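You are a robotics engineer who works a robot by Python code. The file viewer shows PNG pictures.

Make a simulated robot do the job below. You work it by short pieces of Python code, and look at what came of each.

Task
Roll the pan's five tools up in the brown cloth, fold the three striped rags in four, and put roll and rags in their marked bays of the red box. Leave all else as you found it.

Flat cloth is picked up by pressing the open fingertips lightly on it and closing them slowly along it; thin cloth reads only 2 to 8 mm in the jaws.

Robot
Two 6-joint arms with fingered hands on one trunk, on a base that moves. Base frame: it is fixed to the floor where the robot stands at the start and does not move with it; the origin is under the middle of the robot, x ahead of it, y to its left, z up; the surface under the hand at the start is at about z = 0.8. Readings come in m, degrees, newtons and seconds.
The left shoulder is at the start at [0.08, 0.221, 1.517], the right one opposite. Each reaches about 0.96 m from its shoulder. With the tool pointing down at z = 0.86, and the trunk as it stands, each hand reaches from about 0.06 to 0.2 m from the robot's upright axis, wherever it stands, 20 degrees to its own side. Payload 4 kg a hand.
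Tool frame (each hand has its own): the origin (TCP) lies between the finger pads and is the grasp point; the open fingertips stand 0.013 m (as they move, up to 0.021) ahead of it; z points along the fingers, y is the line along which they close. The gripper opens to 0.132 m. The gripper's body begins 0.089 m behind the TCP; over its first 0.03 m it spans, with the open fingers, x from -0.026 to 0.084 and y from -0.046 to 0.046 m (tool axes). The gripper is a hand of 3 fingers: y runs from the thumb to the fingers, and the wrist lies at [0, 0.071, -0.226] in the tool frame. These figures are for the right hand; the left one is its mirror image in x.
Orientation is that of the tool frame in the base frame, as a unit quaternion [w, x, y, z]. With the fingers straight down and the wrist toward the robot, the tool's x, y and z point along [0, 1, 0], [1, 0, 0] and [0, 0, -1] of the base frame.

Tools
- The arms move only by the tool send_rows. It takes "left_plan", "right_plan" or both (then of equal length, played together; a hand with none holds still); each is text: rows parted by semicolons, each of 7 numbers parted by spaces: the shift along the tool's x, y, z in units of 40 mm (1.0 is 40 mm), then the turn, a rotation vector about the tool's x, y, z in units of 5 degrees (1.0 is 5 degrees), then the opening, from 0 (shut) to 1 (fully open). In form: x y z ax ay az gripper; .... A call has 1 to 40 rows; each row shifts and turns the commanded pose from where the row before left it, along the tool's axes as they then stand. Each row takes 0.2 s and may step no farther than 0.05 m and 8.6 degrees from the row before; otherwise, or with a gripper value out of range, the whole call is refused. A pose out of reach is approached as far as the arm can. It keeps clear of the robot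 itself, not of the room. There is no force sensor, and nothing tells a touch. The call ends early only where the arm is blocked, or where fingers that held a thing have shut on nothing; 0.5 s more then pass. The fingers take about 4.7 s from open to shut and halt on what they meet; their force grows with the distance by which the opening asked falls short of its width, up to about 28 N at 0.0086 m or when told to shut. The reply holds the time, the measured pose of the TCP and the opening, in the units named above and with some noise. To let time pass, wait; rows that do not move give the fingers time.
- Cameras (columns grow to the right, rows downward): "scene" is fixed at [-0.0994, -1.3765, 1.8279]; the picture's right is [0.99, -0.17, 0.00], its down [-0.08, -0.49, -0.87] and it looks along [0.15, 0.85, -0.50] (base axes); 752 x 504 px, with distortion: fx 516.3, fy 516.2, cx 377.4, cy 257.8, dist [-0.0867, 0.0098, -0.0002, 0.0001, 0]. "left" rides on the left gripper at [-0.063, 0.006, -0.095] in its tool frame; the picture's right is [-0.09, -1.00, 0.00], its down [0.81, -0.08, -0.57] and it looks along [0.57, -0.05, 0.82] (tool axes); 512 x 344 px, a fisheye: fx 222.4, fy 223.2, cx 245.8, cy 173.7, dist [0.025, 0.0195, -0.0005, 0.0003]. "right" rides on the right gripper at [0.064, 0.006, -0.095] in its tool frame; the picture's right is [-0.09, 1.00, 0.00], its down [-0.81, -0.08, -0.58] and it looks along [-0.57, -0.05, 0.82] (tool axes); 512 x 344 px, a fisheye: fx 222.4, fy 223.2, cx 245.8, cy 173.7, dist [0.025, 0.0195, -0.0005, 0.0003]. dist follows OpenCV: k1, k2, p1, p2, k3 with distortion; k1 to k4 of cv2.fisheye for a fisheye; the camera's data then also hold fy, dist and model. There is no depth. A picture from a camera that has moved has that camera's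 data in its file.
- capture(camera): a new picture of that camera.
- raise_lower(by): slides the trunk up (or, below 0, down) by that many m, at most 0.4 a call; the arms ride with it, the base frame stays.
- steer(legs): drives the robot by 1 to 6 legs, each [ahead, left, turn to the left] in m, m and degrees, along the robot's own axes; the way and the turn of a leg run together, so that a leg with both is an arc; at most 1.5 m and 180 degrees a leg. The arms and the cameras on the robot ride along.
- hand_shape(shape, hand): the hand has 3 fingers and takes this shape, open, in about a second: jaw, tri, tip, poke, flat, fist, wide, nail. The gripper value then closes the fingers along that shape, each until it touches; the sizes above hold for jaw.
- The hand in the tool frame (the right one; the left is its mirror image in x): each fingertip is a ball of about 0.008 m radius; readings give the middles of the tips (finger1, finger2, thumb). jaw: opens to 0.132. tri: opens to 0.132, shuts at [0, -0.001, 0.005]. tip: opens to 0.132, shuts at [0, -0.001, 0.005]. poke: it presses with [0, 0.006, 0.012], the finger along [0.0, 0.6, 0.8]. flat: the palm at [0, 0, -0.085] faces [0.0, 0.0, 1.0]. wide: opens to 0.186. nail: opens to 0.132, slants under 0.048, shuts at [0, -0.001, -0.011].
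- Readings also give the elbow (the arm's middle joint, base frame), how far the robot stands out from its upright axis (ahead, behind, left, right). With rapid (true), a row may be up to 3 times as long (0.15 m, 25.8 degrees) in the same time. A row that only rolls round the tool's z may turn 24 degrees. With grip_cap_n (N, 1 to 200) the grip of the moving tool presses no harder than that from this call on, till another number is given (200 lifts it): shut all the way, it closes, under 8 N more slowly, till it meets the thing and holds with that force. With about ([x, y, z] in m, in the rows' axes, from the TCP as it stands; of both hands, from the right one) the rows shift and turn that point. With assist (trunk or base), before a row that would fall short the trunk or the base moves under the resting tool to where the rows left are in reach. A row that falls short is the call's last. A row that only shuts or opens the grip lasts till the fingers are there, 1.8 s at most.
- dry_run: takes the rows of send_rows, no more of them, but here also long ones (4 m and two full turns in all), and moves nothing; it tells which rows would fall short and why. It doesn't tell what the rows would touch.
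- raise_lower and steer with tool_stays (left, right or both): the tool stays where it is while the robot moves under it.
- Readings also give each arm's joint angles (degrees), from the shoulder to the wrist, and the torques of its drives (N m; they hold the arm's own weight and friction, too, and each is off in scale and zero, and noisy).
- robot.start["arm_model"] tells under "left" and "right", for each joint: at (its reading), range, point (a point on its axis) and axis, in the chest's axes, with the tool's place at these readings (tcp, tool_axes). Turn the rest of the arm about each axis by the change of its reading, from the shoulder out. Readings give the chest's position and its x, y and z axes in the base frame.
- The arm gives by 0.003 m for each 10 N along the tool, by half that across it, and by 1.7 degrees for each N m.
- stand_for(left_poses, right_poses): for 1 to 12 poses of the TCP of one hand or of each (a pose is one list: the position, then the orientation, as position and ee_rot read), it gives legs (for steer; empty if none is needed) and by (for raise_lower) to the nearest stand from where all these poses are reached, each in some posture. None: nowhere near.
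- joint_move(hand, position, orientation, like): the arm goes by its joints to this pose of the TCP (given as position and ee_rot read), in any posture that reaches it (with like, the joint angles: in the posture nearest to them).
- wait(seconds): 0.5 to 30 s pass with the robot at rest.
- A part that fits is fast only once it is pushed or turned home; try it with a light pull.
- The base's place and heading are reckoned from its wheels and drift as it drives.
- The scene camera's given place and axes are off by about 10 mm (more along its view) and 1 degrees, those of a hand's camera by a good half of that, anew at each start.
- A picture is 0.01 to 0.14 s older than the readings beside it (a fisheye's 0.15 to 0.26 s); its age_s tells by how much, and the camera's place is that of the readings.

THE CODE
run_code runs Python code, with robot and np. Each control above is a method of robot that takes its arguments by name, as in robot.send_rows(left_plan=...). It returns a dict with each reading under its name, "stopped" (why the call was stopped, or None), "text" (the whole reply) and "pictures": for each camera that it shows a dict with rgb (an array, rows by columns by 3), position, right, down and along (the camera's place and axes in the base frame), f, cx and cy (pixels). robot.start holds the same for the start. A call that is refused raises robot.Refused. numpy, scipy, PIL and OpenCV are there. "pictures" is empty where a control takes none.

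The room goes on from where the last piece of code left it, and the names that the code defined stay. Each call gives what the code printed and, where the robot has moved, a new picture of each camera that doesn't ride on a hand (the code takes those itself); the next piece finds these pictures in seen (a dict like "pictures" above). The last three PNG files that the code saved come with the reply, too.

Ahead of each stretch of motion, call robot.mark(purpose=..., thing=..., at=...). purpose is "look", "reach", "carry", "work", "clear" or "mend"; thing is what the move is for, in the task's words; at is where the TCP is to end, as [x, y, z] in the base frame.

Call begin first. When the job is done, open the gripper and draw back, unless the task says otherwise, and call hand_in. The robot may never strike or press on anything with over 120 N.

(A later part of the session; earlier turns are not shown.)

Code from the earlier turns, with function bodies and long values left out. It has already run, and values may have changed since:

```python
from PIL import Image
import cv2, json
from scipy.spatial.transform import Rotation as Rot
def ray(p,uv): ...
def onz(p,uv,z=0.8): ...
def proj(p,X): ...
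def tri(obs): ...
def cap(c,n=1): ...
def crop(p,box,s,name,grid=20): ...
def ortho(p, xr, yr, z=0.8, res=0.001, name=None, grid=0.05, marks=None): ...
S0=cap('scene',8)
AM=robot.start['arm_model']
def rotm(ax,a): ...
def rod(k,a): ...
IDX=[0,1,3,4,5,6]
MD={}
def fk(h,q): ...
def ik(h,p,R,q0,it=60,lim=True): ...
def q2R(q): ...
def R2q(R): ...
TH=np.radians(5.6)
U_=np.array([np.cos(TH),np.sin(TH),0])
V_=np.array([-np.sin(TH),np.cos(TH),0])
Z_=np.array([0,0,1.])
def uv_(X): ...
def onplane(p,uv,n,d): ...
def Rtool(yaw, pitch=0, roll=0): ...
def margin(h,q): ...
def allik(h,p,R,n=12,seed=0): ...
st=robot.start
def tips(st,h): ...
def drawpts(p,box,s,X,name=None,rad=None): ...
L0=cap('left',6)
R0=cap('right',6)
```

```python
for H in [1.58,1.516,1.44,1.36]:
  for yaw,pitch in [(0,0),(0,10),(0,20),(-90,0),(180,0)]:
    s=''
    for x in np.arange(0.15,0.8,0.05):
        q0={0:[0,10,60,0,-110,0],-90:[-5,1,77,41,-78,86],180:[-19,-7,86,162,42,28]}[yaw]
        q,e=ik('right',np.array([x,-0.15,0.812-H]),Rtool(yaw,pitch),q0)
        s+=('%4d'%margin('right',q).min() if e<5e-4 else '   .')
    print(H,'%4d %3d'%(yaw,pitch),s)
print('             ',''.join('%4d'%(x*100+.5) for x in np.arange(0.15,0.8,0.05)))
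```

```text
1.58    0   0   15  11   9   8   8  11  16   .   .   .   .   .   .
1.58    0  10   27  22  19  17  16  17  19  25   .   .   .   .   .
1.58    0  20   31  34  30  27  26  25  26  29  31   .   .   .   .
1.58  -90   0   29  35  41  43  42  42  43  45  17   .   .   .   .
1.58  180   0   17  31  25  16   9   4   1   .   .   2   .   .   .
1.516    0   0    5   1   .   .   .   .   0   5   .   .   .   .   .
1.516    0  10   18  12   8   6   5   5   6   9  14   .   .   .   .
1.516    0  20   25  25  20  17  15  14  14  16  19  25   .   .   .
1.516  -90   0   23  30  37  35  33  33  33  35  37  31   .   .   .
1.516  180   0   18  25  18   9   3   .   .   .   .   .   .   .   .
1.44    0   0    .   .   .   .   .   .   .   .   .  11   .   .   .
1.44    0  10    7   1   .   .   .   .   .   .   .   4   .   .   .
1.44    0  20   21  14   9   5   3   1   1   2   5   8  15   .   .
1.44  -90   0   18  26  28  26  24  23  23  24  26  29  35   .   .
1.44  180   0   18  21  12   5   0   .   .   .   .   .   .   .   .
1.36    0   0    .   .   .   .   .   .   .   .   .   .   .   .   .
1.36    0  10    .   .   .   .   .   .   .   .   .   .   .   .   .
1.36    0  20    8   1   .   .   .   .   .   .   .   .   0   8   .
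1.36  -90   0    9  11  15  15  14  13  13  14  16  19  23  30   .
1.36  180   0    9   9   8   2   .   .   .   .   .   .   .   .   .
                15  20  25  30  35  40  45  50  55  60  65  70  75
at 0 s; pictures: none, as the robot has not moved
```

```python
from scipy.interpolate import PchipInterpolator
from scipy.spatial.transform import Slerp
import pickle
RW=rod(Z_,TH)   # room -> base
ST=dict(robot.start); CMD={}; GR={'left':1.0,'right':1.0}
def W(u,v=None,z=None):
    if v is not None: u=[u,v,z]
    return np.array(u,float)@RW.T
def toW(X): return np.array(X,float)@RW
def upd(r,resync=()):
    global ST
    for k,v in r.items():
        if k not in('pictures','text'): ST[k]=v
    for h in resync: CMD[h]=(np.array(ST[h+'_position']),q2R(ST[h+'_ee_rot']))
upd({},('left','right'))
def pose(h): return toW(ST[h+'_position']),RW.T@q2R(ST[h+'_ee_rot'])
def cpose(h): return toW(CMD[h][0]),RW.T@CMD[h][1]
def jq(h): return np.array(ST[h+'_joint angles'])[IDX]
def chest():
    U,_,Vt=np.linalg.svd(np.array(ST['chest axes']).T)
    return np.array(ST['chest position']),U@Vt
def expand(h,wps,start=None):
    # wps: (n rows, room pos or None, room R or None, grip or None)
    p0,R0=cpose(h) if start is None else start[:2]; g0=GR[h] if start is None else start[2]
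    T=[0];Ps=[p0];Rs=[R0];G=[]
    for n,p,R,g in wps:
        T.append(T[-1]+n);Ps.append(Ps[-1] if p is None else np.array(p,float));Rs.append(Rs[-1] if R is None else R)
        if g is not None:g0=g
        G+= [g0]*n
    t=np.arange(1,T[-1]+1)
    if len(T)==2:
        s=t/T[-1]; s=0.5*s+0.5*(3*s*s-2*s**3); PP=Ps[0]+s[:,None]*(Ps[1]-Ps[0])
    else: PP=PchipInterpolator(T,np.array(Ps))(t)
    RR=Slerp(T,Rot.from_matrix(np.array(Rs)))(t).as_matrix()
    return [(PP[i],RR[i],G[i]) for i in range(len(t))]
def rows(h,seq):
    p,R=cpose(h);out=[]
    for P_,R_,g in seq:
        d=R.T@(P_-p)/0.04;w=np.degrees(Rot.from_matrix(R.T@R_).as_rotvec())/5
        out.append(np.r_[d,w,g]);p,R=P_,R_
    return np.array(out)
def simq(h,seq,q=None,ch=None):
    c,C=chest() if ch is None else ch;q=jq(h) if q is None else q;Q=[];E=[]
    for P_,R_,g in seq:
        q,e=ik(h,C.T@(W(P_)-c),C.T@RW@R_,q);Q.append(q);E.append(e)
    return np.array(Q),np.array(E)
def txt(a): return '; '.join(' '.join('%.4f'%x for x in r) for r in a)
def mv(left=None,right=None,dry=False,seqs=None,quiet=False,**kw):
    S=seqs or {h:expand(h,w) for h,w in (('left',left),('right',right)) if w}
    n=max(len(s) for s in S.values())
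    for h in S: S[h]=S[h]+[S[h][-1]]*(n-len(S[h]))
    A={h:rows(h,S[h]) for h in S};ok=True;k=3 if kw.get('rapid') else 1
    for h in S:
        Q,E=simq(h,S[h]);mg=np.array([margin(h,q) for q in Q])
        ms=np.linalg.norm(A[h][:,:3],axis=1).max()*0.04;mr=np.linalg.norm(A[h][:,3:6],axis=1).max()*5
        dq=np.abs(np.diff(np.r_[[jq(h)],Q],axis=0)).max()
        bad=E.max()>2e-3 or ms>0.0499*k or mr>8.59*k
        if dry or bad: print(h,'n',n,'step %.3f rot %.1f'%(ms,mr),'ikerr %.4f@%d'%(E.max(),E.argmax()),'margin',mg.min(0).round(),'dq %.0f'%dq,'qend',Q[-1].round())
        ok&=not bad
    if dry:
        if n<=40: print(robot.dry_run(**{h+'_plan':txt(A[h]) for h in A})['text'][:600])
        return S
    if not ok: raise RuntimeError('plan not ok')
    for i in range(0,n,40):
        r=robot.send_rows(**{h+'_plan':txt(A[h][i:i+40]) for h in A},**kw);upd(r)
        j=min(n,i+40)-1
        for h in S: CMD[h]=(W(S[h][j][0]),RW@S[h][j][1]);GR[h]=S[h][j][2]
        if r['stopped']:
            print('STOPPED',r['stopped']);upd(r,list(S));break
    if not quiet:
        for h in S:
            p,R=pose(h);pc,Rc=cpose(h)
            print(h,'t %.1f'%ST['t'],'at',p,'err mm',((p-pc)*1000).round(1),'deg %.1f'%np.degrees(Rot.from_matrix(R@Rc.T).magnitude()),'w',ST[h+'_gripper_width'],'q',jq(h).round())
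    return r
def mark(purpose,thing,at): robot.mark(purpose=purpose,thing=thing,at=[float(x) for x in W(at)])
def base():
    x,y,a=ST['robot x, y, heading'];p=toW([x,y,0]);return p[0],p[1],a-np.degrees(TH)
def leg(fr,to):
    th=np.radians(to[2]-fr[2]);a=np.radians(fr[2])
    d=rod(Z_,-a)[:2,:2]@(np.array(to[:2])-np.array(fr[:2]))
    if abs(th)>1e-4: d=np.linalg.solve(np.array([[np.sin(th),-(1-np.cos(th))],[1-np.cos(th),np.sin(th)]])/th,d)
    return [float(d[0]),float(d[1]),float(np.degrees(th))]
print(base(),pose('left'),pose('right'))
wr=[(9,toW([0.36,-0.17,0.97]),Rtool(-5.6,20),None)]
S=mv(right=wr,dry=True)
print(robot.capture(camera='left').keys())
```

```text
(np.float64(-0.003128117780325404), np.float64(0.0019143874091761231), np.float64(-5.6)) (array([0.389, 0.184, 0.959]), array([[ 0.099,  0.875,  0.475],
       [ 0.995, -0.087, -0.047],
       [ 0.   ,  0.477, -0.879]])) (array([0.567, 0.018, 0.958]), array([[ 0.098,  0.995, -0.   ],
       [ 0.995, -0.098, -0.003],
       [-0.003,  0.   , -1.   ]]))
right n 9 step 0.044 rot 2.2 ikerr 0.1092@5 margin [ 79.  50.  24. 145.   0. 139.] dq 15 qend [ -11.  -16.  123.    5. -115.   13.]
right hand would fall short: row 1, 2, 3, 4, 5, 6, 7, 8, 9 (row 1: joint 5 at its end (1 is at the shoulder); short by 0.023 m and 2.0 degrees; no clear posture reaches the last pose from here; it does with the base 0.2 m ahead and 0.0 to the left; it does with the tool turned by [10.0, -11.0, 4.0] degrees about the base axes; with assist the robot looks for a place from which the rows are in reach)
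right fingertips at the last pose, as now bent (base frame): [[0.43, -0.159, 0.991], [0.43, -0.183, 0.991], [0.289, -0.171, 0.941]]
dict_keys(['stopped', 'text', 'taken', 'pictures'])
at 0 s; pictures: scene
```

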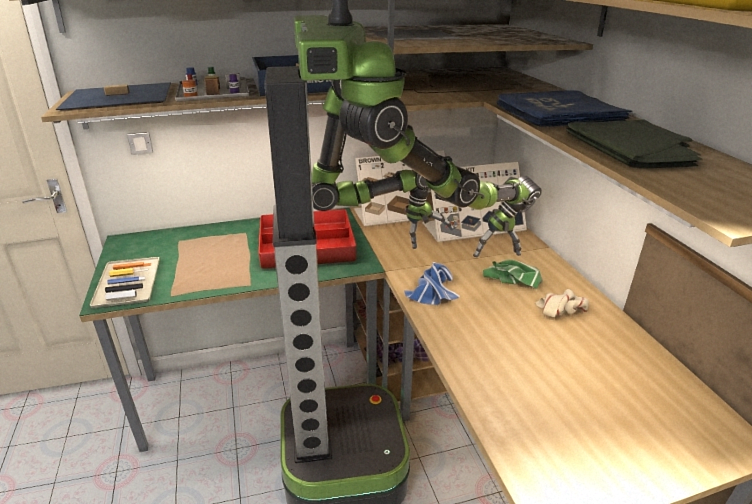

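```python
LOG=[]
def snap(c,n=4,tag=''):
    p=cap(c,n);p['cam']=c;p['tag']=tag;p['id']=len(LOG);p['base']=ST['robot x, y, heading']
    p['st']={k:v for k,v in ST.items() if k not in('arm_model','pictures','text')}
    LOG.append(p);return p
for c in ['scene','left','right']: snap(c,6,'start')
wr=[(3,toW([0.54,0.02,0.958]),Rtool(-5.6,19),None),(7,toW([0.40,-0.16,0.96]),Rtool(-5.6,33),None)]
S=expand('right',wr);Q,E=simq('right',S);print(Q.round(),E.max())
if E.max()<1e-3:
    mark('reach','brown cloth',[-0.31,0.5,1.02])
    mv(right=wr)
    for c in ['right']: snap(c,4,'rags')
    r=robot.raise_lower(by=0.06);upd(r,('left','right'))
    b=base();l1=leg(b,(-0.27,-0.04,35));print(l1)
    r=robot.steer(legs=[l1]);upd(r,('left','right'));print(r['stopped'],base(),ST['t'],ST['chest position'])
    for c in ['scene','left','right']: snap(c,4,'way')
    Image.fromarray(np.hstack([LOG[-2]['rgb'],LOG[-1]['rgb']])).resize((1536,516),Image.LANCZOS).save('a.png')
```

```text
[[ -28.   36.   53.   17. -115.   32.]
 [ -28.   28.   67.   14. -115.   32.]
 [ -28.   21.   78.   11. -115.   31.]
 [ -27.   16.   84.   10. -115.   30.]
 [ -26.   12.   91.    8. -115.   28.]
 [ -24.    7.   97.    7. -115.   27.]
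 [ -22.    1.  104.    6. -115.   24.]
 [ -20.   -5.  110.    4. -115.   22.]
 [ -17.  -11.  115.    3. -113.   18.]
 [ -13.  -18.  121.    2. -110.   14.]] 0.020863253701305172
at 0 s; pictures: none, as the robot has not moved
```

```python
wr=[(3,toW([0.565,0.04,0.956]),Rtool(-5.6,23),None),(7,toW([0.41,-0.16,0.955]),Rtool(-5.6,36),None)]
S=expand('right',wr);Q,E=simq('right',S);print(Q.round(),E.max())
if E.max()<1.5e-3:
    mark('reach','brown cloth',[-0.31,0.5,1.02])
    mv(right=wr)
    for c in ['right']: snap(c,4,'rags')
    r=robot.raise_lower(by=0.06);upd(r,('left','right'))
    b=base();l1=leg(b,(-0.27,-0.04,35));print(l1)
    r=robot.steer(legs=[l1]);upd(r,('left','right'));print(r['stopped'],base(),ST['t'],ST['chest position'])
    for c in ['scene','left','right']: snap(c,4,'way')
    Image.fromarray(np.hstack([LOG[-2]['rgb'],LOG[-1]['rgb']])).resize((1536,516),Image.LANCZOS).save('a.png')
```

```text
[[ -29.   37.   51.   17. -115.   32.]
 [ -29.   30.   63.   13. -115.   32.]
 [ -29.   24.   73.    9. -111.   32.]
 [ -28.   21.   77.    8. -111.   30.]
 [ -27.   17.   83.    6. -112.   29.]
 [ -26.   11.   90.    5. -112.   27.]
 [ -24.    5.   98.    4. -112.   25.]
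 [ -22.   -2.  106.    3. -111.   23.]
 [ -19.  -10.  113.    2. -109.   19.]
 [ -13.  -18.  120.    1. -105.   14.]] 0.007032290529897579
at 0 s; pictures: none, as the robot has not moved
```

```python
wr=[(1,toW([0.58,0.062,0.956]),Rtool(-5.6,8),None),(2,toW([0.575,0.03,0.955]),Rtool(-5.6,23),None),(7,toW([0.41,-0.16,0.955]),Rtool(-5.6,36),None)]
S=expand('right',wr);Q,E=simq('right',S);print(Q.round(),E.max())
if E.max()<2e-3:
    mark('reach','brown cloth',[-0.31,0.5,1.02])
    mv(right=wr)
    for c in ['right']: snap(c,4,'rags')
    r=robot.raise_lower(by=0.06);upd(r,('left','right'))
    b=base();l1=leg(b,(-0.27,-0.04,35));print(l1)
    r=robot.steer(legs=[l1]);upd(r,('left','right'));print(r['stopped'],base(),ST['t'],ST['chest position'])
    for c in ['scene','left','right']: snap(c,4,'way')
    Image.fromarray(np.hstack([LOG[-2]['rgb'],LOG[-1]['rgb']])).resize((1536,516),Image.LANCZOS).save('a.png')
```

```text
[[ -28.   40.   45.   16. -114.   30.]
 [ -28.   32.   60.   12. -113.   31.]
 [ -28.   25.   72.    8. -111.   30.]
 [ -27.   21.   77.    7. -111.   29.]
 [ -26.   16.   84.    6. -112.   27.]
 [ -24.   11.   91.    5. -112.   26.]
 [ -23.    4.   98.    4. -112.   24.]
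 [ -20.   -2.  106.    3. -111.   21.]
 [ -18.  -10.  113.    2. -109.   18.]
 [ -13.  -18.  120.    1. -105.   14.]] 9.795555203984127e-05
right n 10 step 0.051 rot 8.0 ikerr 0.0001@2 margin [ 79.  48.  27. 148.   1. 141.] dq 15 qend [ -13.  -18.  120.    1. -105.   14.]
Traceback (most recent call last):
  File "code10", line 6, in <module>
    mv(right=wr)
    ~~^^^^^^^^^^
  File "code7", line 64, in mv
    if not ok: raise RuntimeError('plan not ok')
               ^^^^^^^^^^^^^^^^^^^^^^^^^^^^^^^^^
RuntimeError: plan not ok
at 0 s; pictures: none, as the robot has not moved
```

```python
wr=[(1,toW([0.58,0.062,0.956]),Rtool(-5.6,8),None),(2,toW([0.575,0.03,0.955]),Rtool(-5.6,23),None),(8,toW([0.41,-0.16,0.955]),Rtool(-5.6,36),None)]
mark('reach','brown cloth',[-0.31,0.5,1.02])
mv(right=wr)
for c in ['right']: snap(c,4,'rags')
r=robot.raise_lower(by=0.06);upd(r,('left','right'))
b=base();l1=leg(b,(-0.27,-0.04,35));print(l1)
r=robot.steer(legs=[l1]);upd(r,('left','right'));print(r['stopped'],base(),ST['t'],ST['chest position'])
for c in ['scene','left','right']: snap(c,4,'way')
Image.fromarray(np.hstack([LOG[-2]['rgb'],LOG[-1]['rgb']])).resize((1536,516),Image.LANCZOS).save('a.png')
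```

```text
right t 2.9 at [ 0.392 -0.2    0.956] err mm [-0.9 -0.8  0.7] deg 0.1 w 0.1318 q [ -13.  -18.  120.    1. -105.   13.]
[-0.2744792938449043, 0.027755481125559835, 40.6]
None (np.float64(-0.262762258169544), np.float64(-0.04005003972085304), np.float64(33.1)) 7.1 [-0.2576, -0.0659, 1.5766]
at 7 s; pictures: scene, a.png
```

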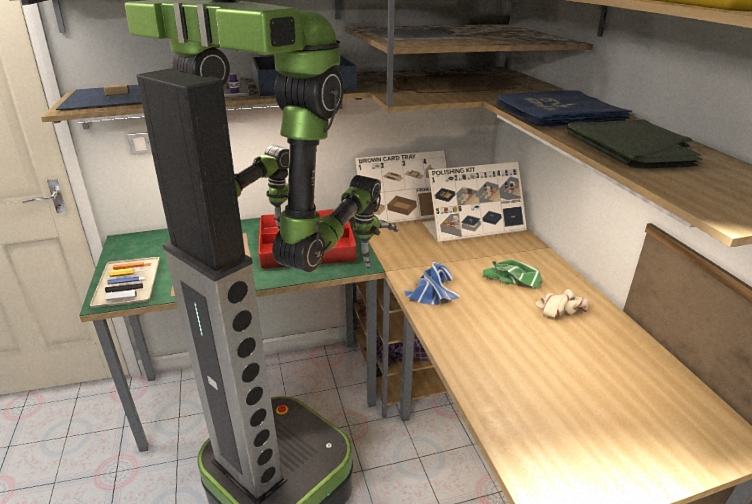

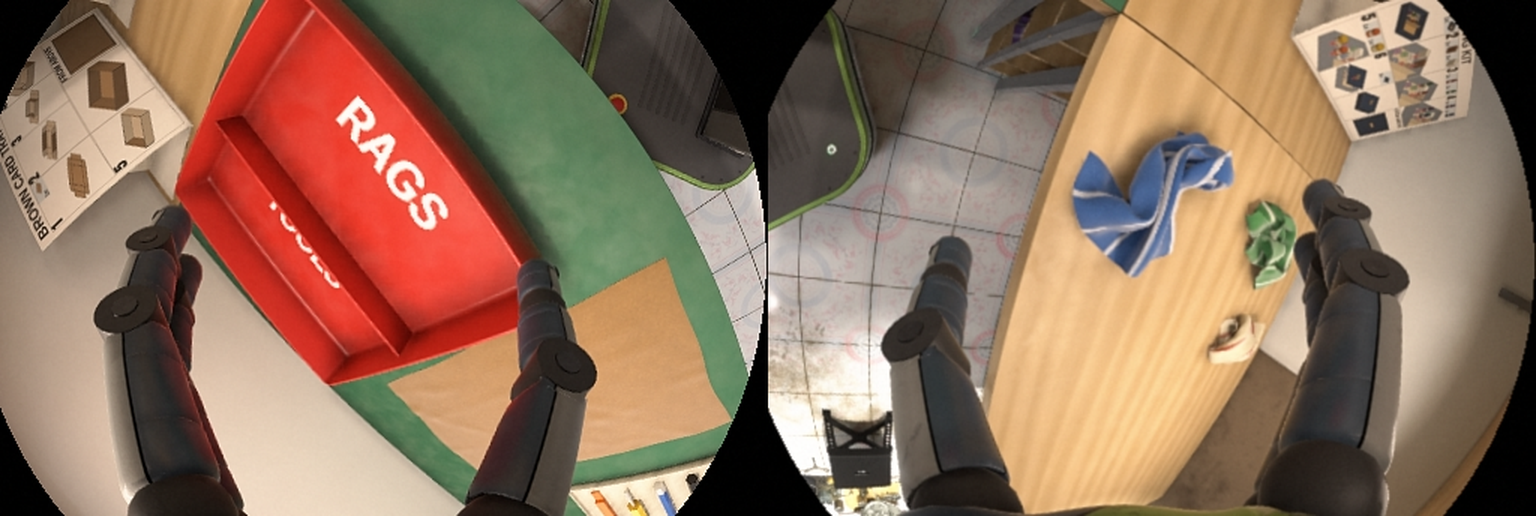

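```python
b=base();l2=leg(b,(-0.485,0.09,91));print(l2)
mark('reach','tools in the pan',[-0.71,0.47,1.02])
r=robot.steer(legs=[l2]);upd(r,('left','right'));print(r['stopped'],base(),ST['t'],ST['chest position'],pose('left')[0],pose('right')[0])
for c in ['scene','left','right']: snap(c,6,'green')
def show(p,name,s=2): Image.fromarray(p['rgb']).resize((int(p['rgb'].shape[1]*s),int(p['rgb'].shape[0]*s)),Image.LANCZOS).save(name)
show(LOG[-2],'a.png',2.5);show(LOG[-1],'b.png',2.5)
print([(p['id'],p['cam'],p['tag']) for p in LOG])
```

```text
[0.011187576660007938, 0.26855174286759387, 57.9]
None (np.float64(-0.48390836403084814), np.float64(0.08814184716119924), np.float64(89.4)) 10.2 [-0.4882, 0.0432, 1.5766] [-0.7    0.46   1.019] [-0.319  0.497  1.015]
[(0, 'scene', 'start'), (1, 'left', 'start'), (2, 'right', 'start'), (3, 'right', 'rags'), (4, 'scene', 'way'), (5, 'left', 'way'), (6, 'right', 'way'), (7, 'scene', 'green'), (8, 'left', 'green'), (9, 'right', 'green')]
at 10 s; pictures: scene, a.png, b.png
```

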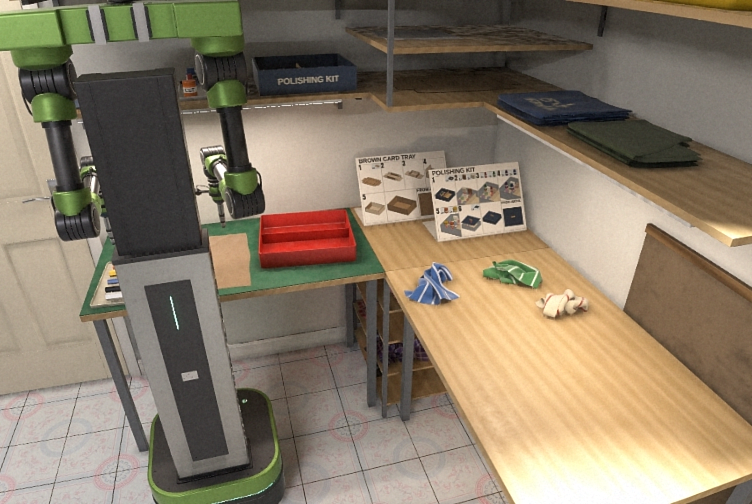

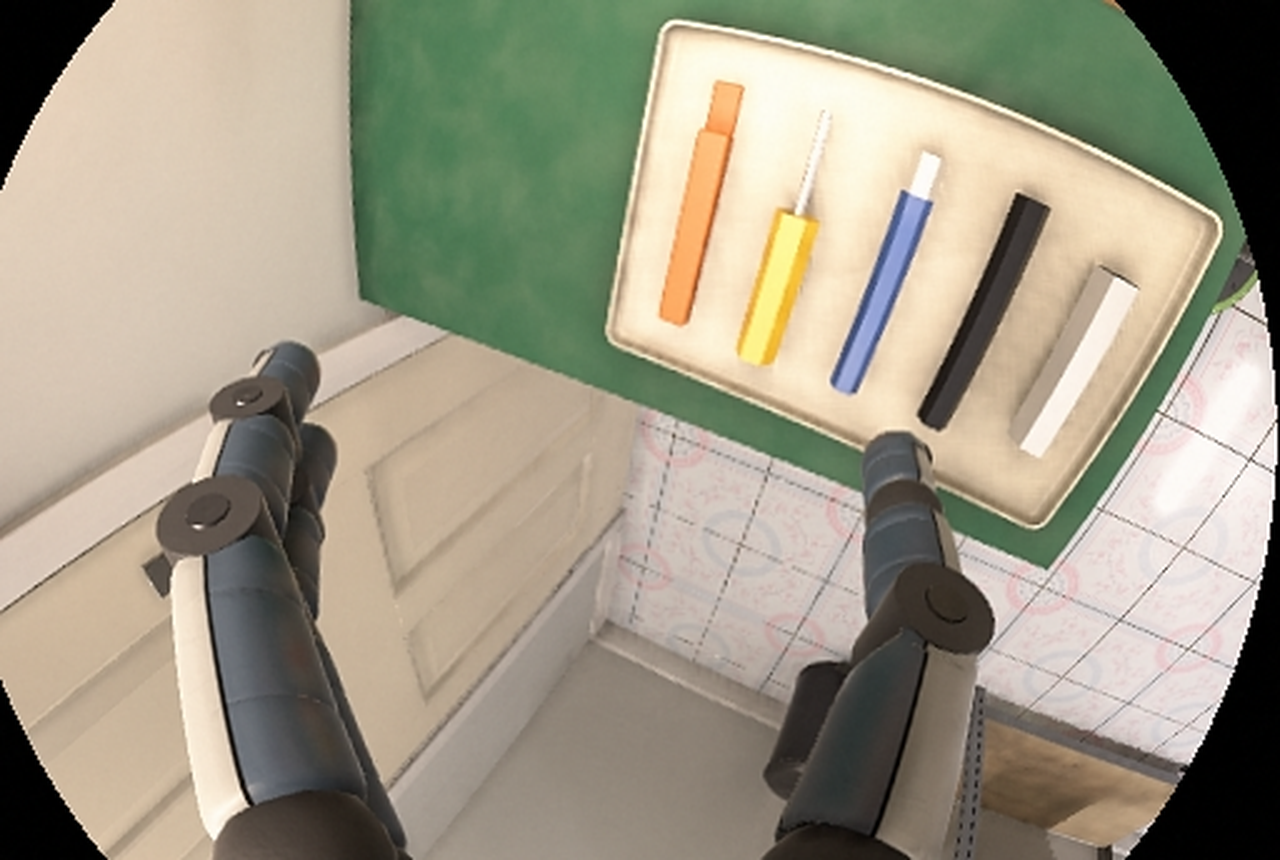

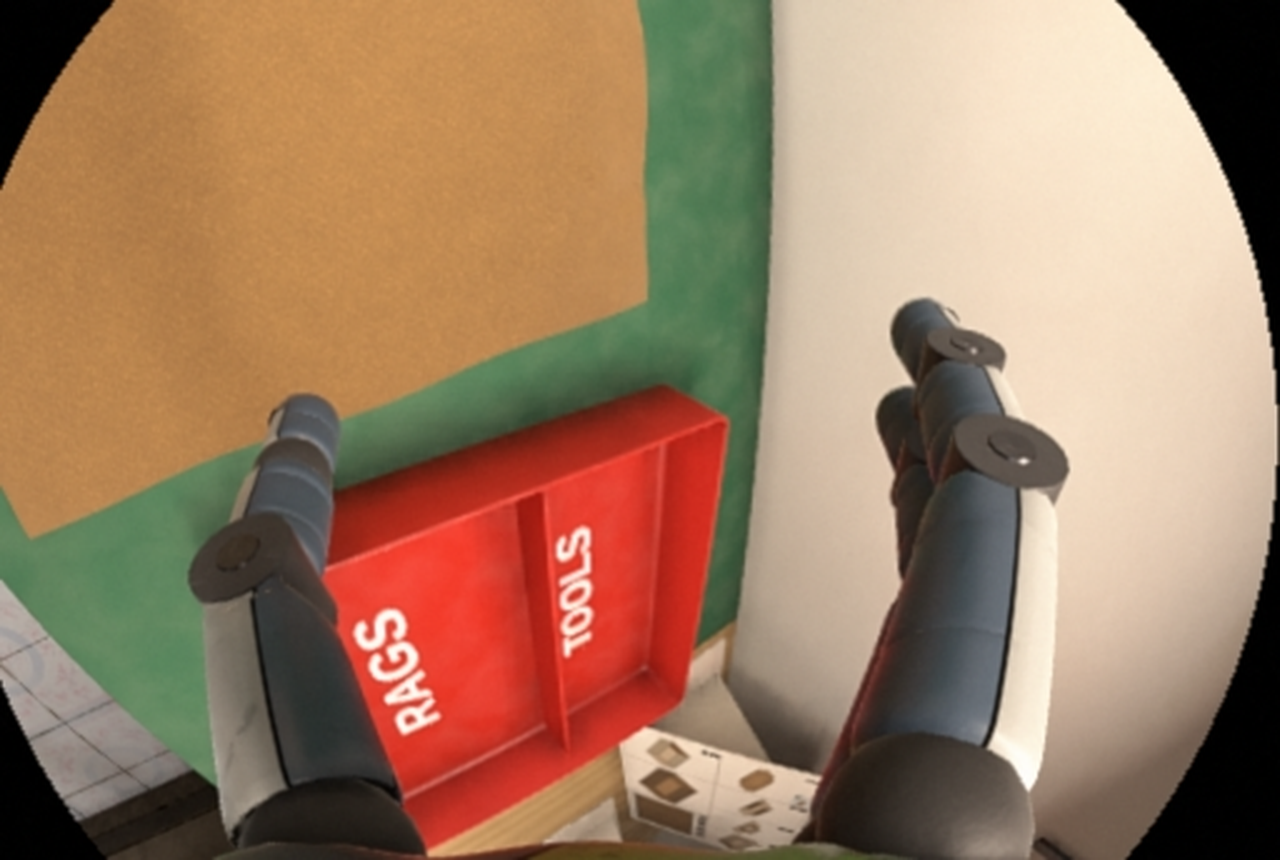

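```python
def sc(x,y,s): return ((x+.5)/s-.5,(y+.5)/s-.5)
OBS=[ # name,img,uv
('GNL',0,(79.5,315)),('GNL',8,sc(1047,568,2.5)),('GFL',0,(107,235)),('GFL',8,sc(360,298,2.5)),
('cNL',0,(170.3,295.5)),('cNR',0,(250,284.7)),('cFR',0,(246,232.5)),
('cFR',5,sc(388,382,1.5)),('cNR',5,sc(667,258,1.5)),('cNL',5,sc(730,422,1.5)),
('cNR',9,sc(30,539,2.5)),('cFR',9,sc(647,301,2.5)),
('J',0,(384,272)),('J',1,sc(857,374,2)),('J',6,sc(352,12,1.5)),
('JW',0,(548,247)),('JW',1,sc(182,228,2)),
('b1',0,(458.7,296)),('b1',2,sc(295,247,2)),('b1',6,sc(1135-768,276,1.5)),
('b2',0,(404.5,290.5)),('b2',1,sc(893,106,2)),('b2',6,sc(1090-768,151,1.5)),
('b3',0,(439,304)),('b3',2,sc(205,331,2)),
('g1',0,(536,288)),('g1',2,sc(741,218,2)),
('k1',0,(437.5,241)),('k1',6,sc(1293-768,36,1.5)),
('k2',0,(526,229.5)),('k2',6,sc(1353-768,140,1.5)),
('k3',0,(364,225.5)),('k3',5,sc(192,127,1.5)),('k3',9,sc(619,745,2.5)),
('k4',0,(355.2,157.5)),('k4',5,sc(44,248,1.5)),
('dL',5,sc(399,356,1.5)),('dL',9,sc(543,493,2.5)),('dR',5,sc(217,122,1.5)),('dR',9,sc(567,750,2.5)),
('bFL',5,sc(330,385,1.5)),('bFL',9,sc(727,421,2.5)),('bFL',0,(260,214.5)),
('GFR',0,(349,208)),('GFR',9,sc(735,624,2.5)),
]
def montage(obs,name,r=10,s=6,nc=10,pred=None):
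    T=[]
    for k,(n,i,uv) in enumerate(obs):
        M=np.array([[s,0,-s*uv[0]+r*s],[0,s,-s*uv[1]+r*s]],float)
        t=cv2.warpAffine(LOG[i]['rgb'],M,(2*r*s,2*r*s),flags=cv2.INTER_CUBIC)
        cv2.circle(t,(r*s,r*s),2,(255,0,255),-1)
        if pred is not None: cv2.circle(t,(int(r*s+s*(pred[k][0]-uv[0])),int(r*s+s*(pred[k][1]-uv[1]))),3,(0,255,255),1)
        cv2.putText(t,f'{k}:{n}/{i}',(2,12),0,0.4,(0,255,255),1);t[:,-1]=0;t[-1]=0;T.append(t)
    while len(T)%nc:T.append(T[0]*0)
    Image.fromarray(np.vstack([np.hstack(T[i:i+nc]) for i in range(0,len(T),nc)])).save(name)
montage(OBS,'a.png');show(LOG[3],'b.png',2)
```

```text
at 10 s; pictures: a.png, b.png
```

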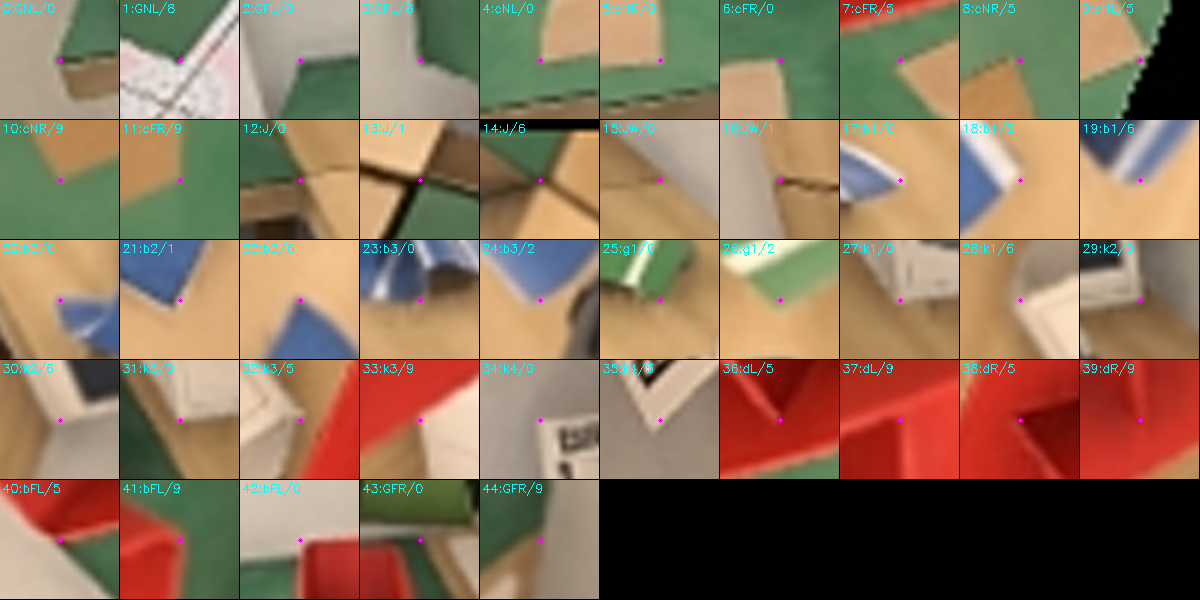

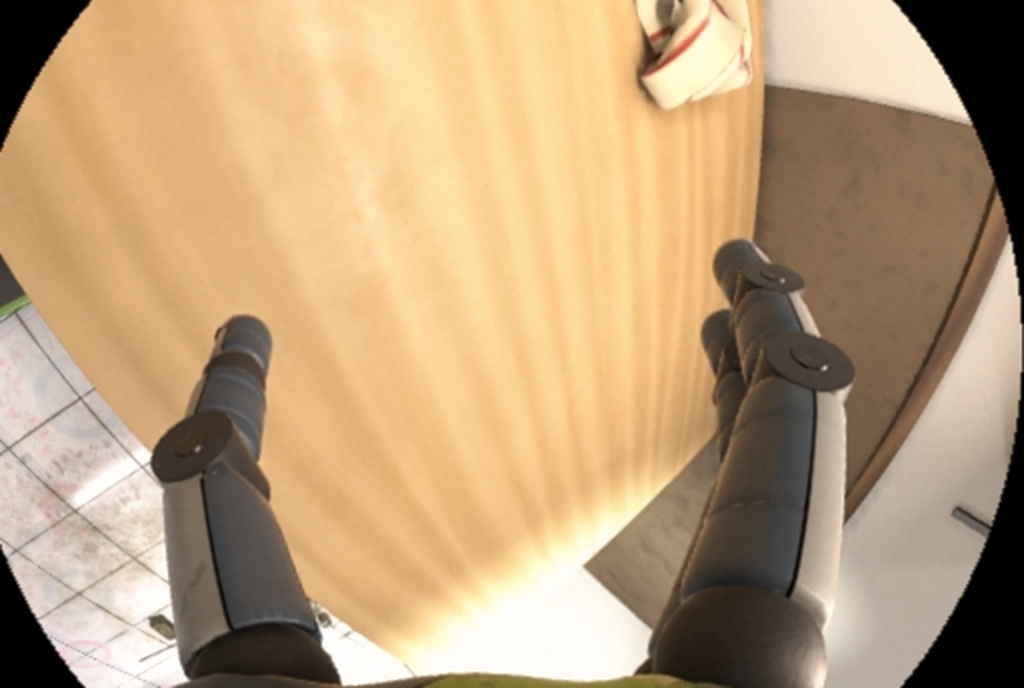

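```python
from scipy.optimize import least_squares
adj={1:(0,.4),3:(-.3,.7),4:(.3,.3),5:(.3,.3),6:(.3,0),7:(-.5,1),8:(0,-.3),9:(.8,-1.5),10:(-.5,0),11:(.3,0),12:(.7,-.3),13:(-.8,-.3),14:(.5,.2),15:(1.5,-.5),17:(.8,0),18:(-.2,-.5),19:(-1,1),20:(-.5,0),21:(-1,1.3),22:(0,0),23:(0,0),24:(-1,1),25:(0,-.3),26:(0,1.3),28:(-.5,1),32:(-.5,-.5),35:(-1.2,2),36:(.5,.5),39:(.7,.5),40:(-.7,0),42:(.7,0)}
OB=[(n,i,np.array(uv)+np.array(adj.get(k,(0,0)))) for k,(n,i,uv) in enumerate(OBS) if k not in(43,44)]
TIPOBS=[(1,0,(114,149.3)),(1,1,(121.7,180.8)),(1,2,(357.5,185.3)),(2,0,(369,132.2)),(2,1,(362.3,166.5)),(2,2,(121.6,170))]
STIP=[(0,'left',2,(413.8,246.6)),(0,'right',2,(475.5,254.6)),(0,'right',1,(518.2,253))]
CAL={c:np.zeros(6) for c in['scene','left','right']}
def fix(p,cal=None,dr=None):
    c=(cal or CAL)[p['cam']];q=dict(p)
    R=np.c_[p['right'],p['down'],p['along']];U,_,Vt=np.linalg.svd(R);R=U@Vt
    o=p['position']+R@c[3:];R=R@Rot.from_rotvec(c[:3]).as_matrix()
    if dr is not None and p['cam']!='scene':
        b=np.r_[p['base'][:2],0];Q=rod(Z_,dr[2]);o=Q@(o-b)+b+np.r_[dr[:2],0];R=Q@R
    o=RW.T@o;R=RW.T@R   # room frame
    q['position']=o;q['right'],q['down'],q['along']=R.T
    return q
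def tipsW(p,h): return toW(tips(p['st'],h))
GROUP={0:0,1:0,2:0,3:0,4:1,5:1,6:1,7:2,8:2,9:2}
ONT={'GNL':0,'GFL':0,'J':0,'JW':0,'cNL':0.002,'cNR':0.002,'cFR':0.002,'k1':0.002,'k2':0.002,'k3':0.002}
def BA(OB,ng,ref=0):
    names=sorted(set(o[0] for o in OB));X0=[]
    for n in names:
        ob=[(fix(LOG[i]),uv) for m,i,uv in OB if m==n]
        X0.append(tri(ob)[0] if len(ob)>1 and n not in ONT else onz(ob[-1][0],ob[-1][1],0.8)[0])
    def unpack(x):
        cal={c:x[6*k:6*k+6] for k,c in enumerate(['scene','left','right'])}
        dr=np.r_[np.zeros(3),x[18:18+3*(ng-1)]].reshape(-1,3);zt=x[18+3*(ng-1)]
        return cal,dr,zt,dict(zip(names,x[19+3*(ng-1):].reshape(-1,3)))
    def f(x):
        cal,dr,zt,X=unpack(x);F={};r=[]
        for n,i,uv in OB:
            if i not in F:F[i]=fix(LOG[i],cal,dr[GROUP[i]])
            r+=list((proj(F[i],X[n])[0]-uv)/(0.6 if LOG[i]['cam']=='scene' else 0.9))
        for i,k,uv in TIPOBS: r+=list((proj(fix(LOG[i],cal),tipsW(LOG[i],LOG[i]['cam'])[k])[0]-uv)/1.0)
        for i,h,k,uv in STIP: r+=list((proj(fix(LOG[i],cal,None),tipsW(LOG[i],h)[k])[0]-uv)/0.6)
        for n in ONT:
            if n in X:r.append((X[n][2]-zt-ONT[n])/0.0015)
        r+=list(cal['scene']/np.r_[[0.015]*3,0.01,0.01,0.02])
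        for c in('left','right'):r+=list(cal[c]/np.r_[[0.01]*3,0.005,0.005,0.007])
        r+=list((np.diff(dr,axis=0)/[0.01,0.01,0.02]).ravel());r.append((zt-0.8)/0.01)
        return np.array(r)
    x0=np.r_[CAL['scene'],CAL['left'],CAL['right'],np.zeros(3*(ng-1)),0.8,np.ravel(X0)]
    s=least_squares(f,x0,loss='soft_l1',x_scale=0.01)
    cal,dr,zt,X=unpack(s.x);r=f(s.x);sd=np.sqrt(np.diag(np.linalg.inv(s.jac.T@s.jac)))
    for k,c in enumerate(cal):print(c,np.degrees(cal[c][:3]),cal[c][3:]*1000,'sd',np.degrees(sd[6*k:6*k+3]),sd[6*k+3:6*k+6]*1000)
    print('drift',dr,'zt',zt,sd[18+3*(ng-1)]);print('big',[(OB[k][0],OB[k][1],r[2*k:2*k+2].round(1)) for k in range(len(OB)) if np.abs(r[2*k:2*k+2]).max()>1.8],'tips',r[2*len(OB):2*len(OB)+2*len(TIPOBS)+2*len(STIP)].round(1))
    return cal,dr,zt,X
cal,DR,zt,XP=BA(OB,3);CAL.update(cal)
for n in XP:print(n,XP[n])
```

```text
scene [-0.411 -0.161 -0.351] [-0.881 -5.226 -5.249] sd [0.203 0.254 0.177] [8.35  6.755 9.101]
left [-0.484 -0.075  0.171] [ 5.228 -6.959 -7.192] sd [0.348 0.273 0.205] [0.986 0.906 0.804]
right [ 0.47   0.133 -0.248] [ 2.72   4.092 -3.916] sd [0.414 0.302 0.214] [1.03  1.012 0.753]
drift [[ 0.     0.     0.   ]
 [-0.001  0.008  0.023]
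 [-0.012  0.007  0.042]] zt 0.7989392786318615 0.0020344363270712686
big [('b1', 0, array([-0.1,  1.8])), ('b1', 6, array([ 24.7, -14.6])), ('k3', 9, array([ -0.2, -12.5]))] tips [-0.3 -0.9  0.8  0.1  0.3  0.4  0.8 -0.9 -0.4  0.3 -0.   0.4  0.4 -0.1  1.3 -0.2 -0.2  0.3]
GFL [-0.867  0.834  0.799]
GNL [-0.858  0.231  0.799]
J [0.229 0.239 0.799]
JW [0.947 0.251 0.799]
b1 [0.436 0.005 0.801]
b2 [0.259 0.097 0.802]
b3 [ 0.342 -0.034  0.816]
bFL [-0.196  0.707  0.872]
cFR [-0.269  0.695  0.801]
cNL [-0.552  0.27   0.8  ]
cNR [-0.271  0.27   0.801]
dL [-0.201  0.561  0.861]
dR [0.158 0.541 0.843]
g1 [ 0.722 -0.024  0.81 ]
k1 [0.508 0.41  0.801]
k2 [0.93  0.42  0.801]
k3 [0.245 0.632 0.802]
k4 [0.241 0.772 1.068]
at 10 s; pictures: none, as the robot has not moved
```

```python
OB=[(('b3' if (n,i)==('b1',6) else n),i,uv) for n,i,uv in OB if (n,i) not in[('k3',9),('dR',9),('dR',5)]]
cal,DR,zt,XP=BA(OB,3);CAL.update(cal)
RW0=rod(Z_,TH)
def odo_from(b,dr):
    b=np.r_[b[:2],0];Q=rod(Z_,dr[2]);A=RW0.T@Q;t=RW0.T@(b+np.r_[dr[:2],0]-Q@b)
    return A,t     # room = A@odo+t
for p in LOG: p['odo']=odo_from(p['base'],DR[GROUP[p['id']]])
def setodo(o):
    global ODO,RW
    ODO=o;RW=o[0].T
setodo(LOG[9]['odo'])
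def W(u,v=None,z=None):
    if v is not None:u=[u,v,z]
    return (np.array(u,float)-ODO[1])@ODO[0]
def toW(X): return np.array(X,float)@ODO[0].T+ODO[1]
def base():
    x,y,a=ST['robot x, y, heading'];p=toW([x,y,0]);return float(p[0]),float(p[1]),float(a+np.degrees(np.arctan2(ODO[0][1,0],ODO[0][0,0])))
def fix(p,cal=None,odo=None):
    c=(cal or CAL)[p['cam']];q=dict(p)
    R=np.c_[p['right'],p['down'],p['along']];U,_,Vt=np.linalg.svd(R);R=U@Vt
    o=p['position']+R@c[3:];R=R@Rot.from_rotvec(c[:3]).as_matrix()
    A,t=(RW0.T,np.zeros(3)) if p['cam']=='scene' else (odo or p['odo'])
    q['position']=A@o+t;q['right'],q['down'],q['along']=(A@R).T
    return q
def tipsW(p,h): return tips(p['st'],h)@p['odo'][0].T+p['odo'][1]
def snap(c,n=4,tag=''):
    p=cap(c,n);p['cam']=c;p['tag']=tag;p['id']=len(LOG);p['base']=ST['robot x, y, heading'];p['odo']=ODO
    p['st']={k:v for k,v in ST.items() if k not in('arm_model','pictures','text')}
    LOG.append(p);return fix(p)
def top(p,ur,vr,z=0.8,res=0.0005,name=None,grid=0.05,marks=None):
    # map view: right = +u, up = +v
    us=np.arange(ur[0],ur[1],res);vs=np.arange(vr[1],vr[0],-res);Uu,Vv=np.meshgrid(us,vs)
    uv=proj(p,np.c_[Uu.ravel(),Vv.ravel(),np.full(Uu.size,z)]).reshape(Uu.shape+(2,)).astype(np.float32)
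    im=np.ascontiguousarray(cv2.remap(p['rgb'],uv[...,0],uv[...,1],cv2.INTER_CUBIC))
    if grid:
        ov=im.copy();gu=np.arange(np.ceil(ur[0]/grid-1e-6)*grid,ur[1],grid);gv=np.arange(np.ceil(vr[0]/grid-1e-6)*grid,vr[1],grid)
        for u in gu:c=int(round((u-ur[0])/res));cv2.line(ov,(c,0),(c,im.shape[0]),(0,255,255),1)
        for v in gv:r=int(round((vr[1]-v)/res));cv2.line(ov,(0,r),(im.shape[1],r),(0,255,255),1)
        im=cv2.addWeighted(im,0.7,ov,0.3,0)
        for u in gu:cv2.putText(im,f'{u:.2f}',(int((u-ur[0])/res)+2,12),0,0.4,(255,0,255),1)
        for v in gv:cv2.putText(im,f'{v:.2f}',(2,int((vr[1]-v)/res)-2),0,0.4,(255,0,255),1)
    if marks is not None:
        for m in marks:cv2.drawMarker(im,(int(round((m[0]-ur[0])/res)),int(round((vr[1]-m[1])/res))),(255,0,255),cv2.MARKER_CROSS,12,1)
    if name:Image.fromarray(im).save(name)
    return im
print(base(),pose('left')[0],pose('right')[0],fix(LOG[8])['position'])
top(fix(LOG[8]),(-0.88,-0.6),(0.23,0.58),0.815,0.0003,'a.png',0.02)
top(fix(LOG[9]),(-0.6,0.2),(0.22,0.82),0.80,0.0007,'b.png')
top(fix(LOG[5]),(-0.6,0.2),(0.22,0.82),0.80,0.0007,'c.png')
```

```text
scene [-0.61  -0.111 -0.342] [ -1.493 -11.502  -2.296] sd [0.224 0.257 0.178] [8.525 7.548 8.799]
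left [-0.313  0.147 -0.011] [ 4.679 -6.816 -7.444] sd [0.328 0.286 0.22 ] [1.002 0.934 0.766]
right [ 0.408 -0.092 -0.003] [ 3.283  3.682 -4.132] sd [0.429 0.304 0.253] [1.018 1.093 0.777]
drift [[ 0.     0.     0.   ]
 [-0.005  0.008  0.016]
 [-0.011  0.005  0.039]] zt 0.799169727747435 0.001975065372853268
big [('b3', 6, array([-7.4,  0.1])), ('b3', 0, array([ 1.1, -4.7]))] tips [-0.1 -1.   0.8  0.1 -0.1  1.1  0.5 -1.  -0.4  0.2  0.3  1.4  0.  -0.3  1.  -0.1 -0.3  0.3]
(-0.49390466640501907, 0.0946136946980177, 91.64302339817489) [-0.725  0.458  1.019] [-0.345  0.51   1.015] [-0.649  0.415  1.106]
at 10 s; pictures: a.png, b.png, c.png
```

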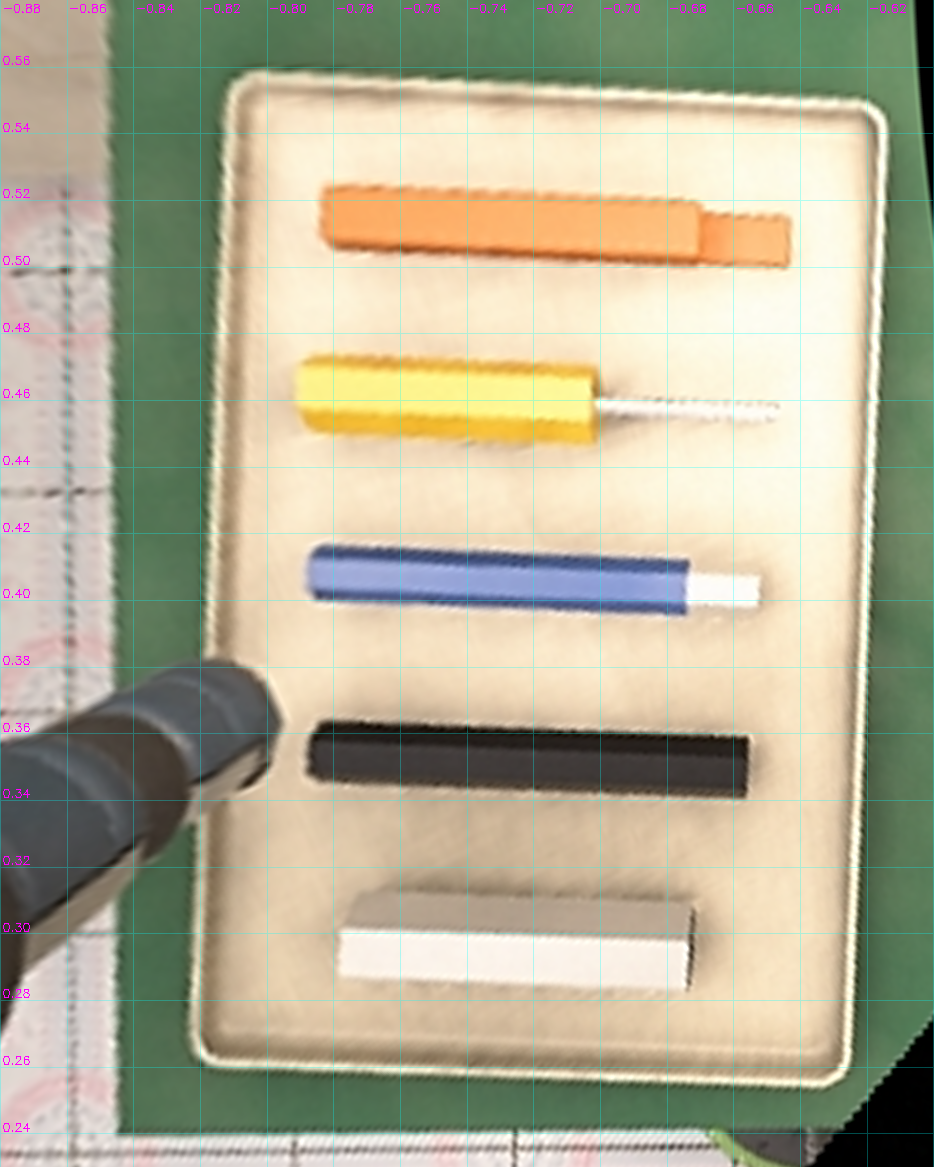

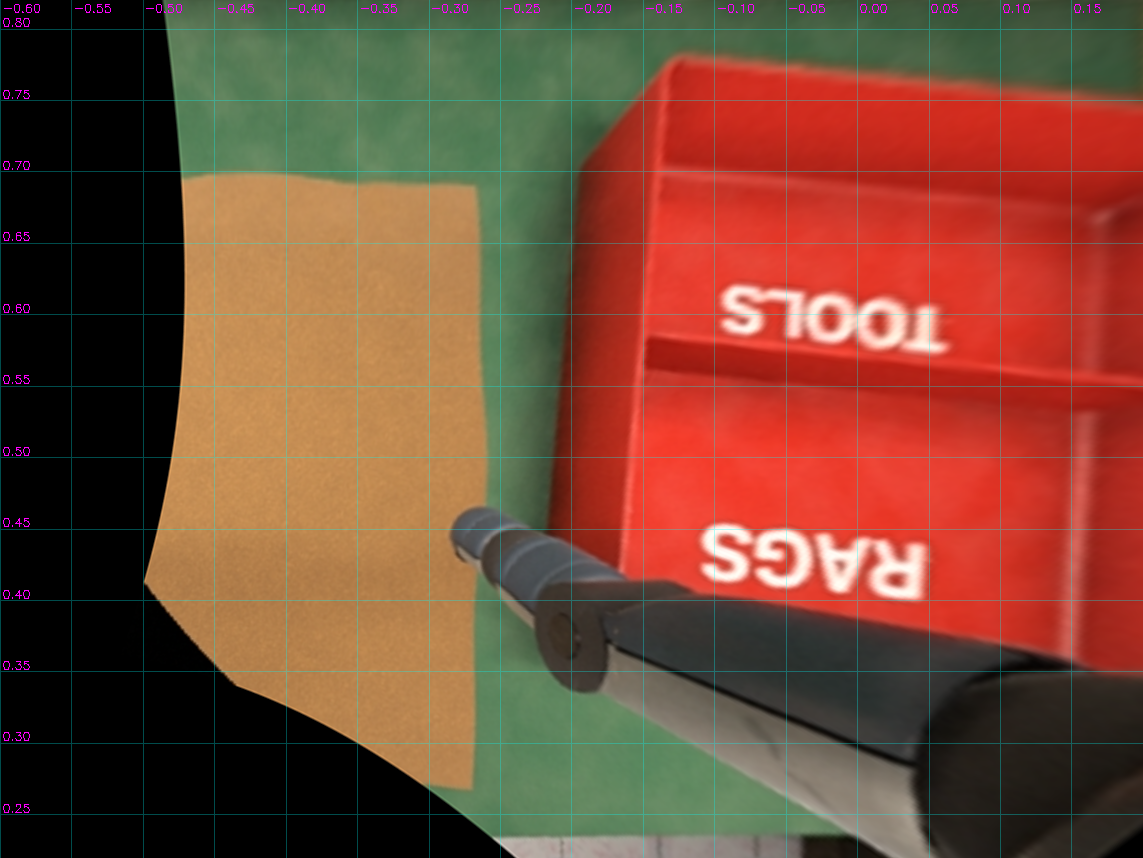

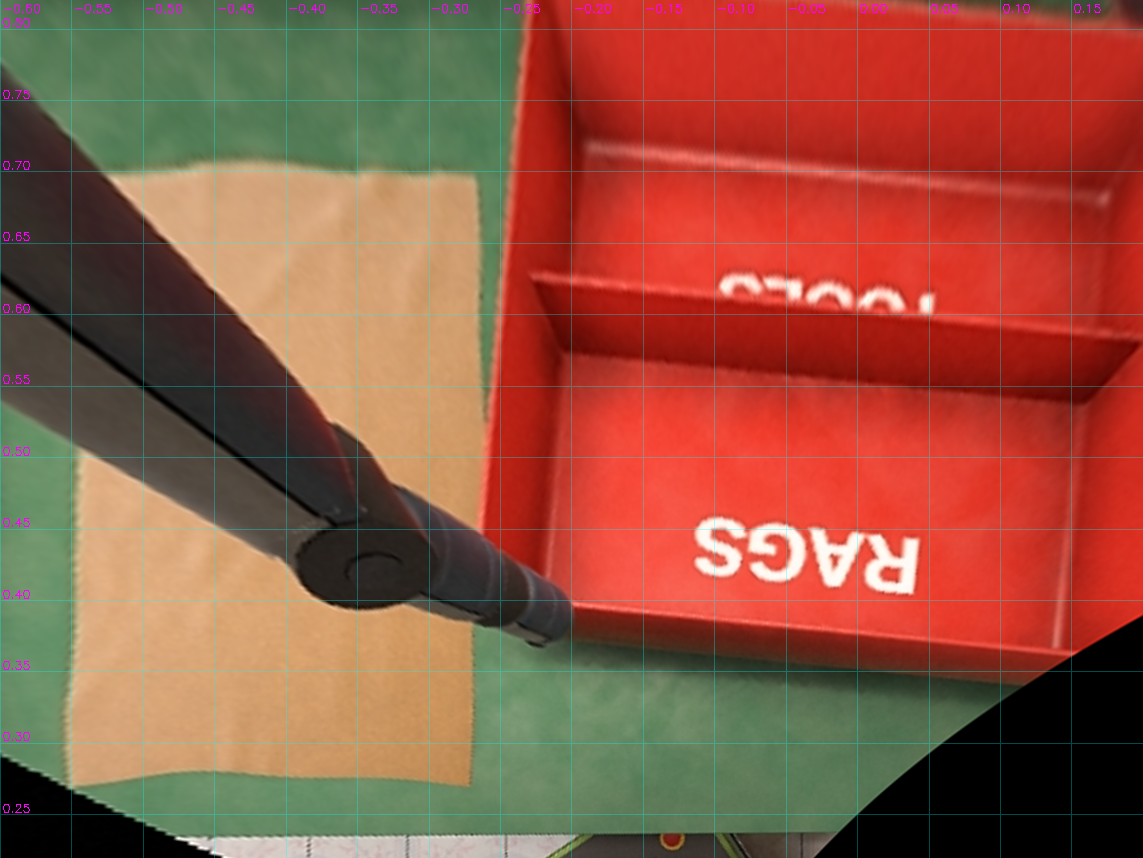

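```python
TIPLOG=[]
_upd=upd
def upd(r,resync=()):
    _upd(r,resync)
    for h in('left','right'):
        if h+'_fingertips' in r: TIPLOG.append((h,r[h+'_shape'],r[h+'_gripper_width'],np.array(r[h+'_fingertips'])))
def g_(w): return float(np.clip(w/0.132,0,1))
wl=[(8,[-0.722,0.505,0.93],Rtool(88.3,15),g_(0.042)),(8,[-0.722,0.514,0.865],Rtool(88.3,4),None)]
wr=[(16,[-0.19,0.36,0.96],Rtool(90,28),g_(0.05))]
mv(wl,wr,dry=True)
mark('reach','orange tool',[-0.722,0.514,0.812])
mv(wl,wr)
print(ST['left_fingertips'],ST['right_fingertips'],ST['chest position'])
pl=snap('left');pr=snap('right')
drawpts(pl,(0,0,512,344),2.5,tipsW(pl,'left'),'a.png',0.008)
top(pl,(-0.84,-0.6),(0.3,0.58),0.812,0.0003,'b.png',0.02)
```

```text
left n 16 step 0.015 rot 1.7 ikerr 0.0036@7 margin [106.  48.  27. 162.   0. 169.] dq 4 qend [  -1.    6.   71.   -2. -113.   -3.]
right n 16 step 0.017 rot 0.5 ikerr 0.0001@0 margin [ 74.  31.  24. 158.  10. 140.] dq 4 qend [ 33. -35. 122.  -6. -98. -32.]
right hand would fall short: row 12, 13, 14, 15, 16 (row 12: the arm would meet the robot's body; short by 0.015 m and 1.0 degrees; no clear posture reaches the last pose from here; it does with the base 0.1 m ahead and 0.0 to the left; it does with the tool turned by [-11.0, 9.0, 5.0] degrees about the base axes; with assist the robot looks for a place from which the rows are in reach)
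left fingertips at the last pose, as now bent (base frame): [[-0.734, 0.519, 0.865], [-0.758, 0.519, 0.865], [-0.741, 0.37, 0.856]]
right fingertips at the last pose, as now bent (base frame): [[-0.219, 0.389, 
left n 16 step 0.015 rot 1.7 ikerr 0.0036@7 margin [106.  48.  27. 162.   0. 169.] dq 4 qend [  -1.    6.   71.   -2. -113.   -3.]
Traceback (most recent call last):
  File "code16", line 13, in <module>
    mv(wl,wr)
    ~~^^^^^^^
  File "code7", line 64, in mv
    if not ok: raise RuntimeError('plan not ok')
               ^^^^^^^^^^^^^^^^^^^^^^^^^^^^^^^^^
RuntimeError: plan not ok
at 10 s; pictures: scene
```

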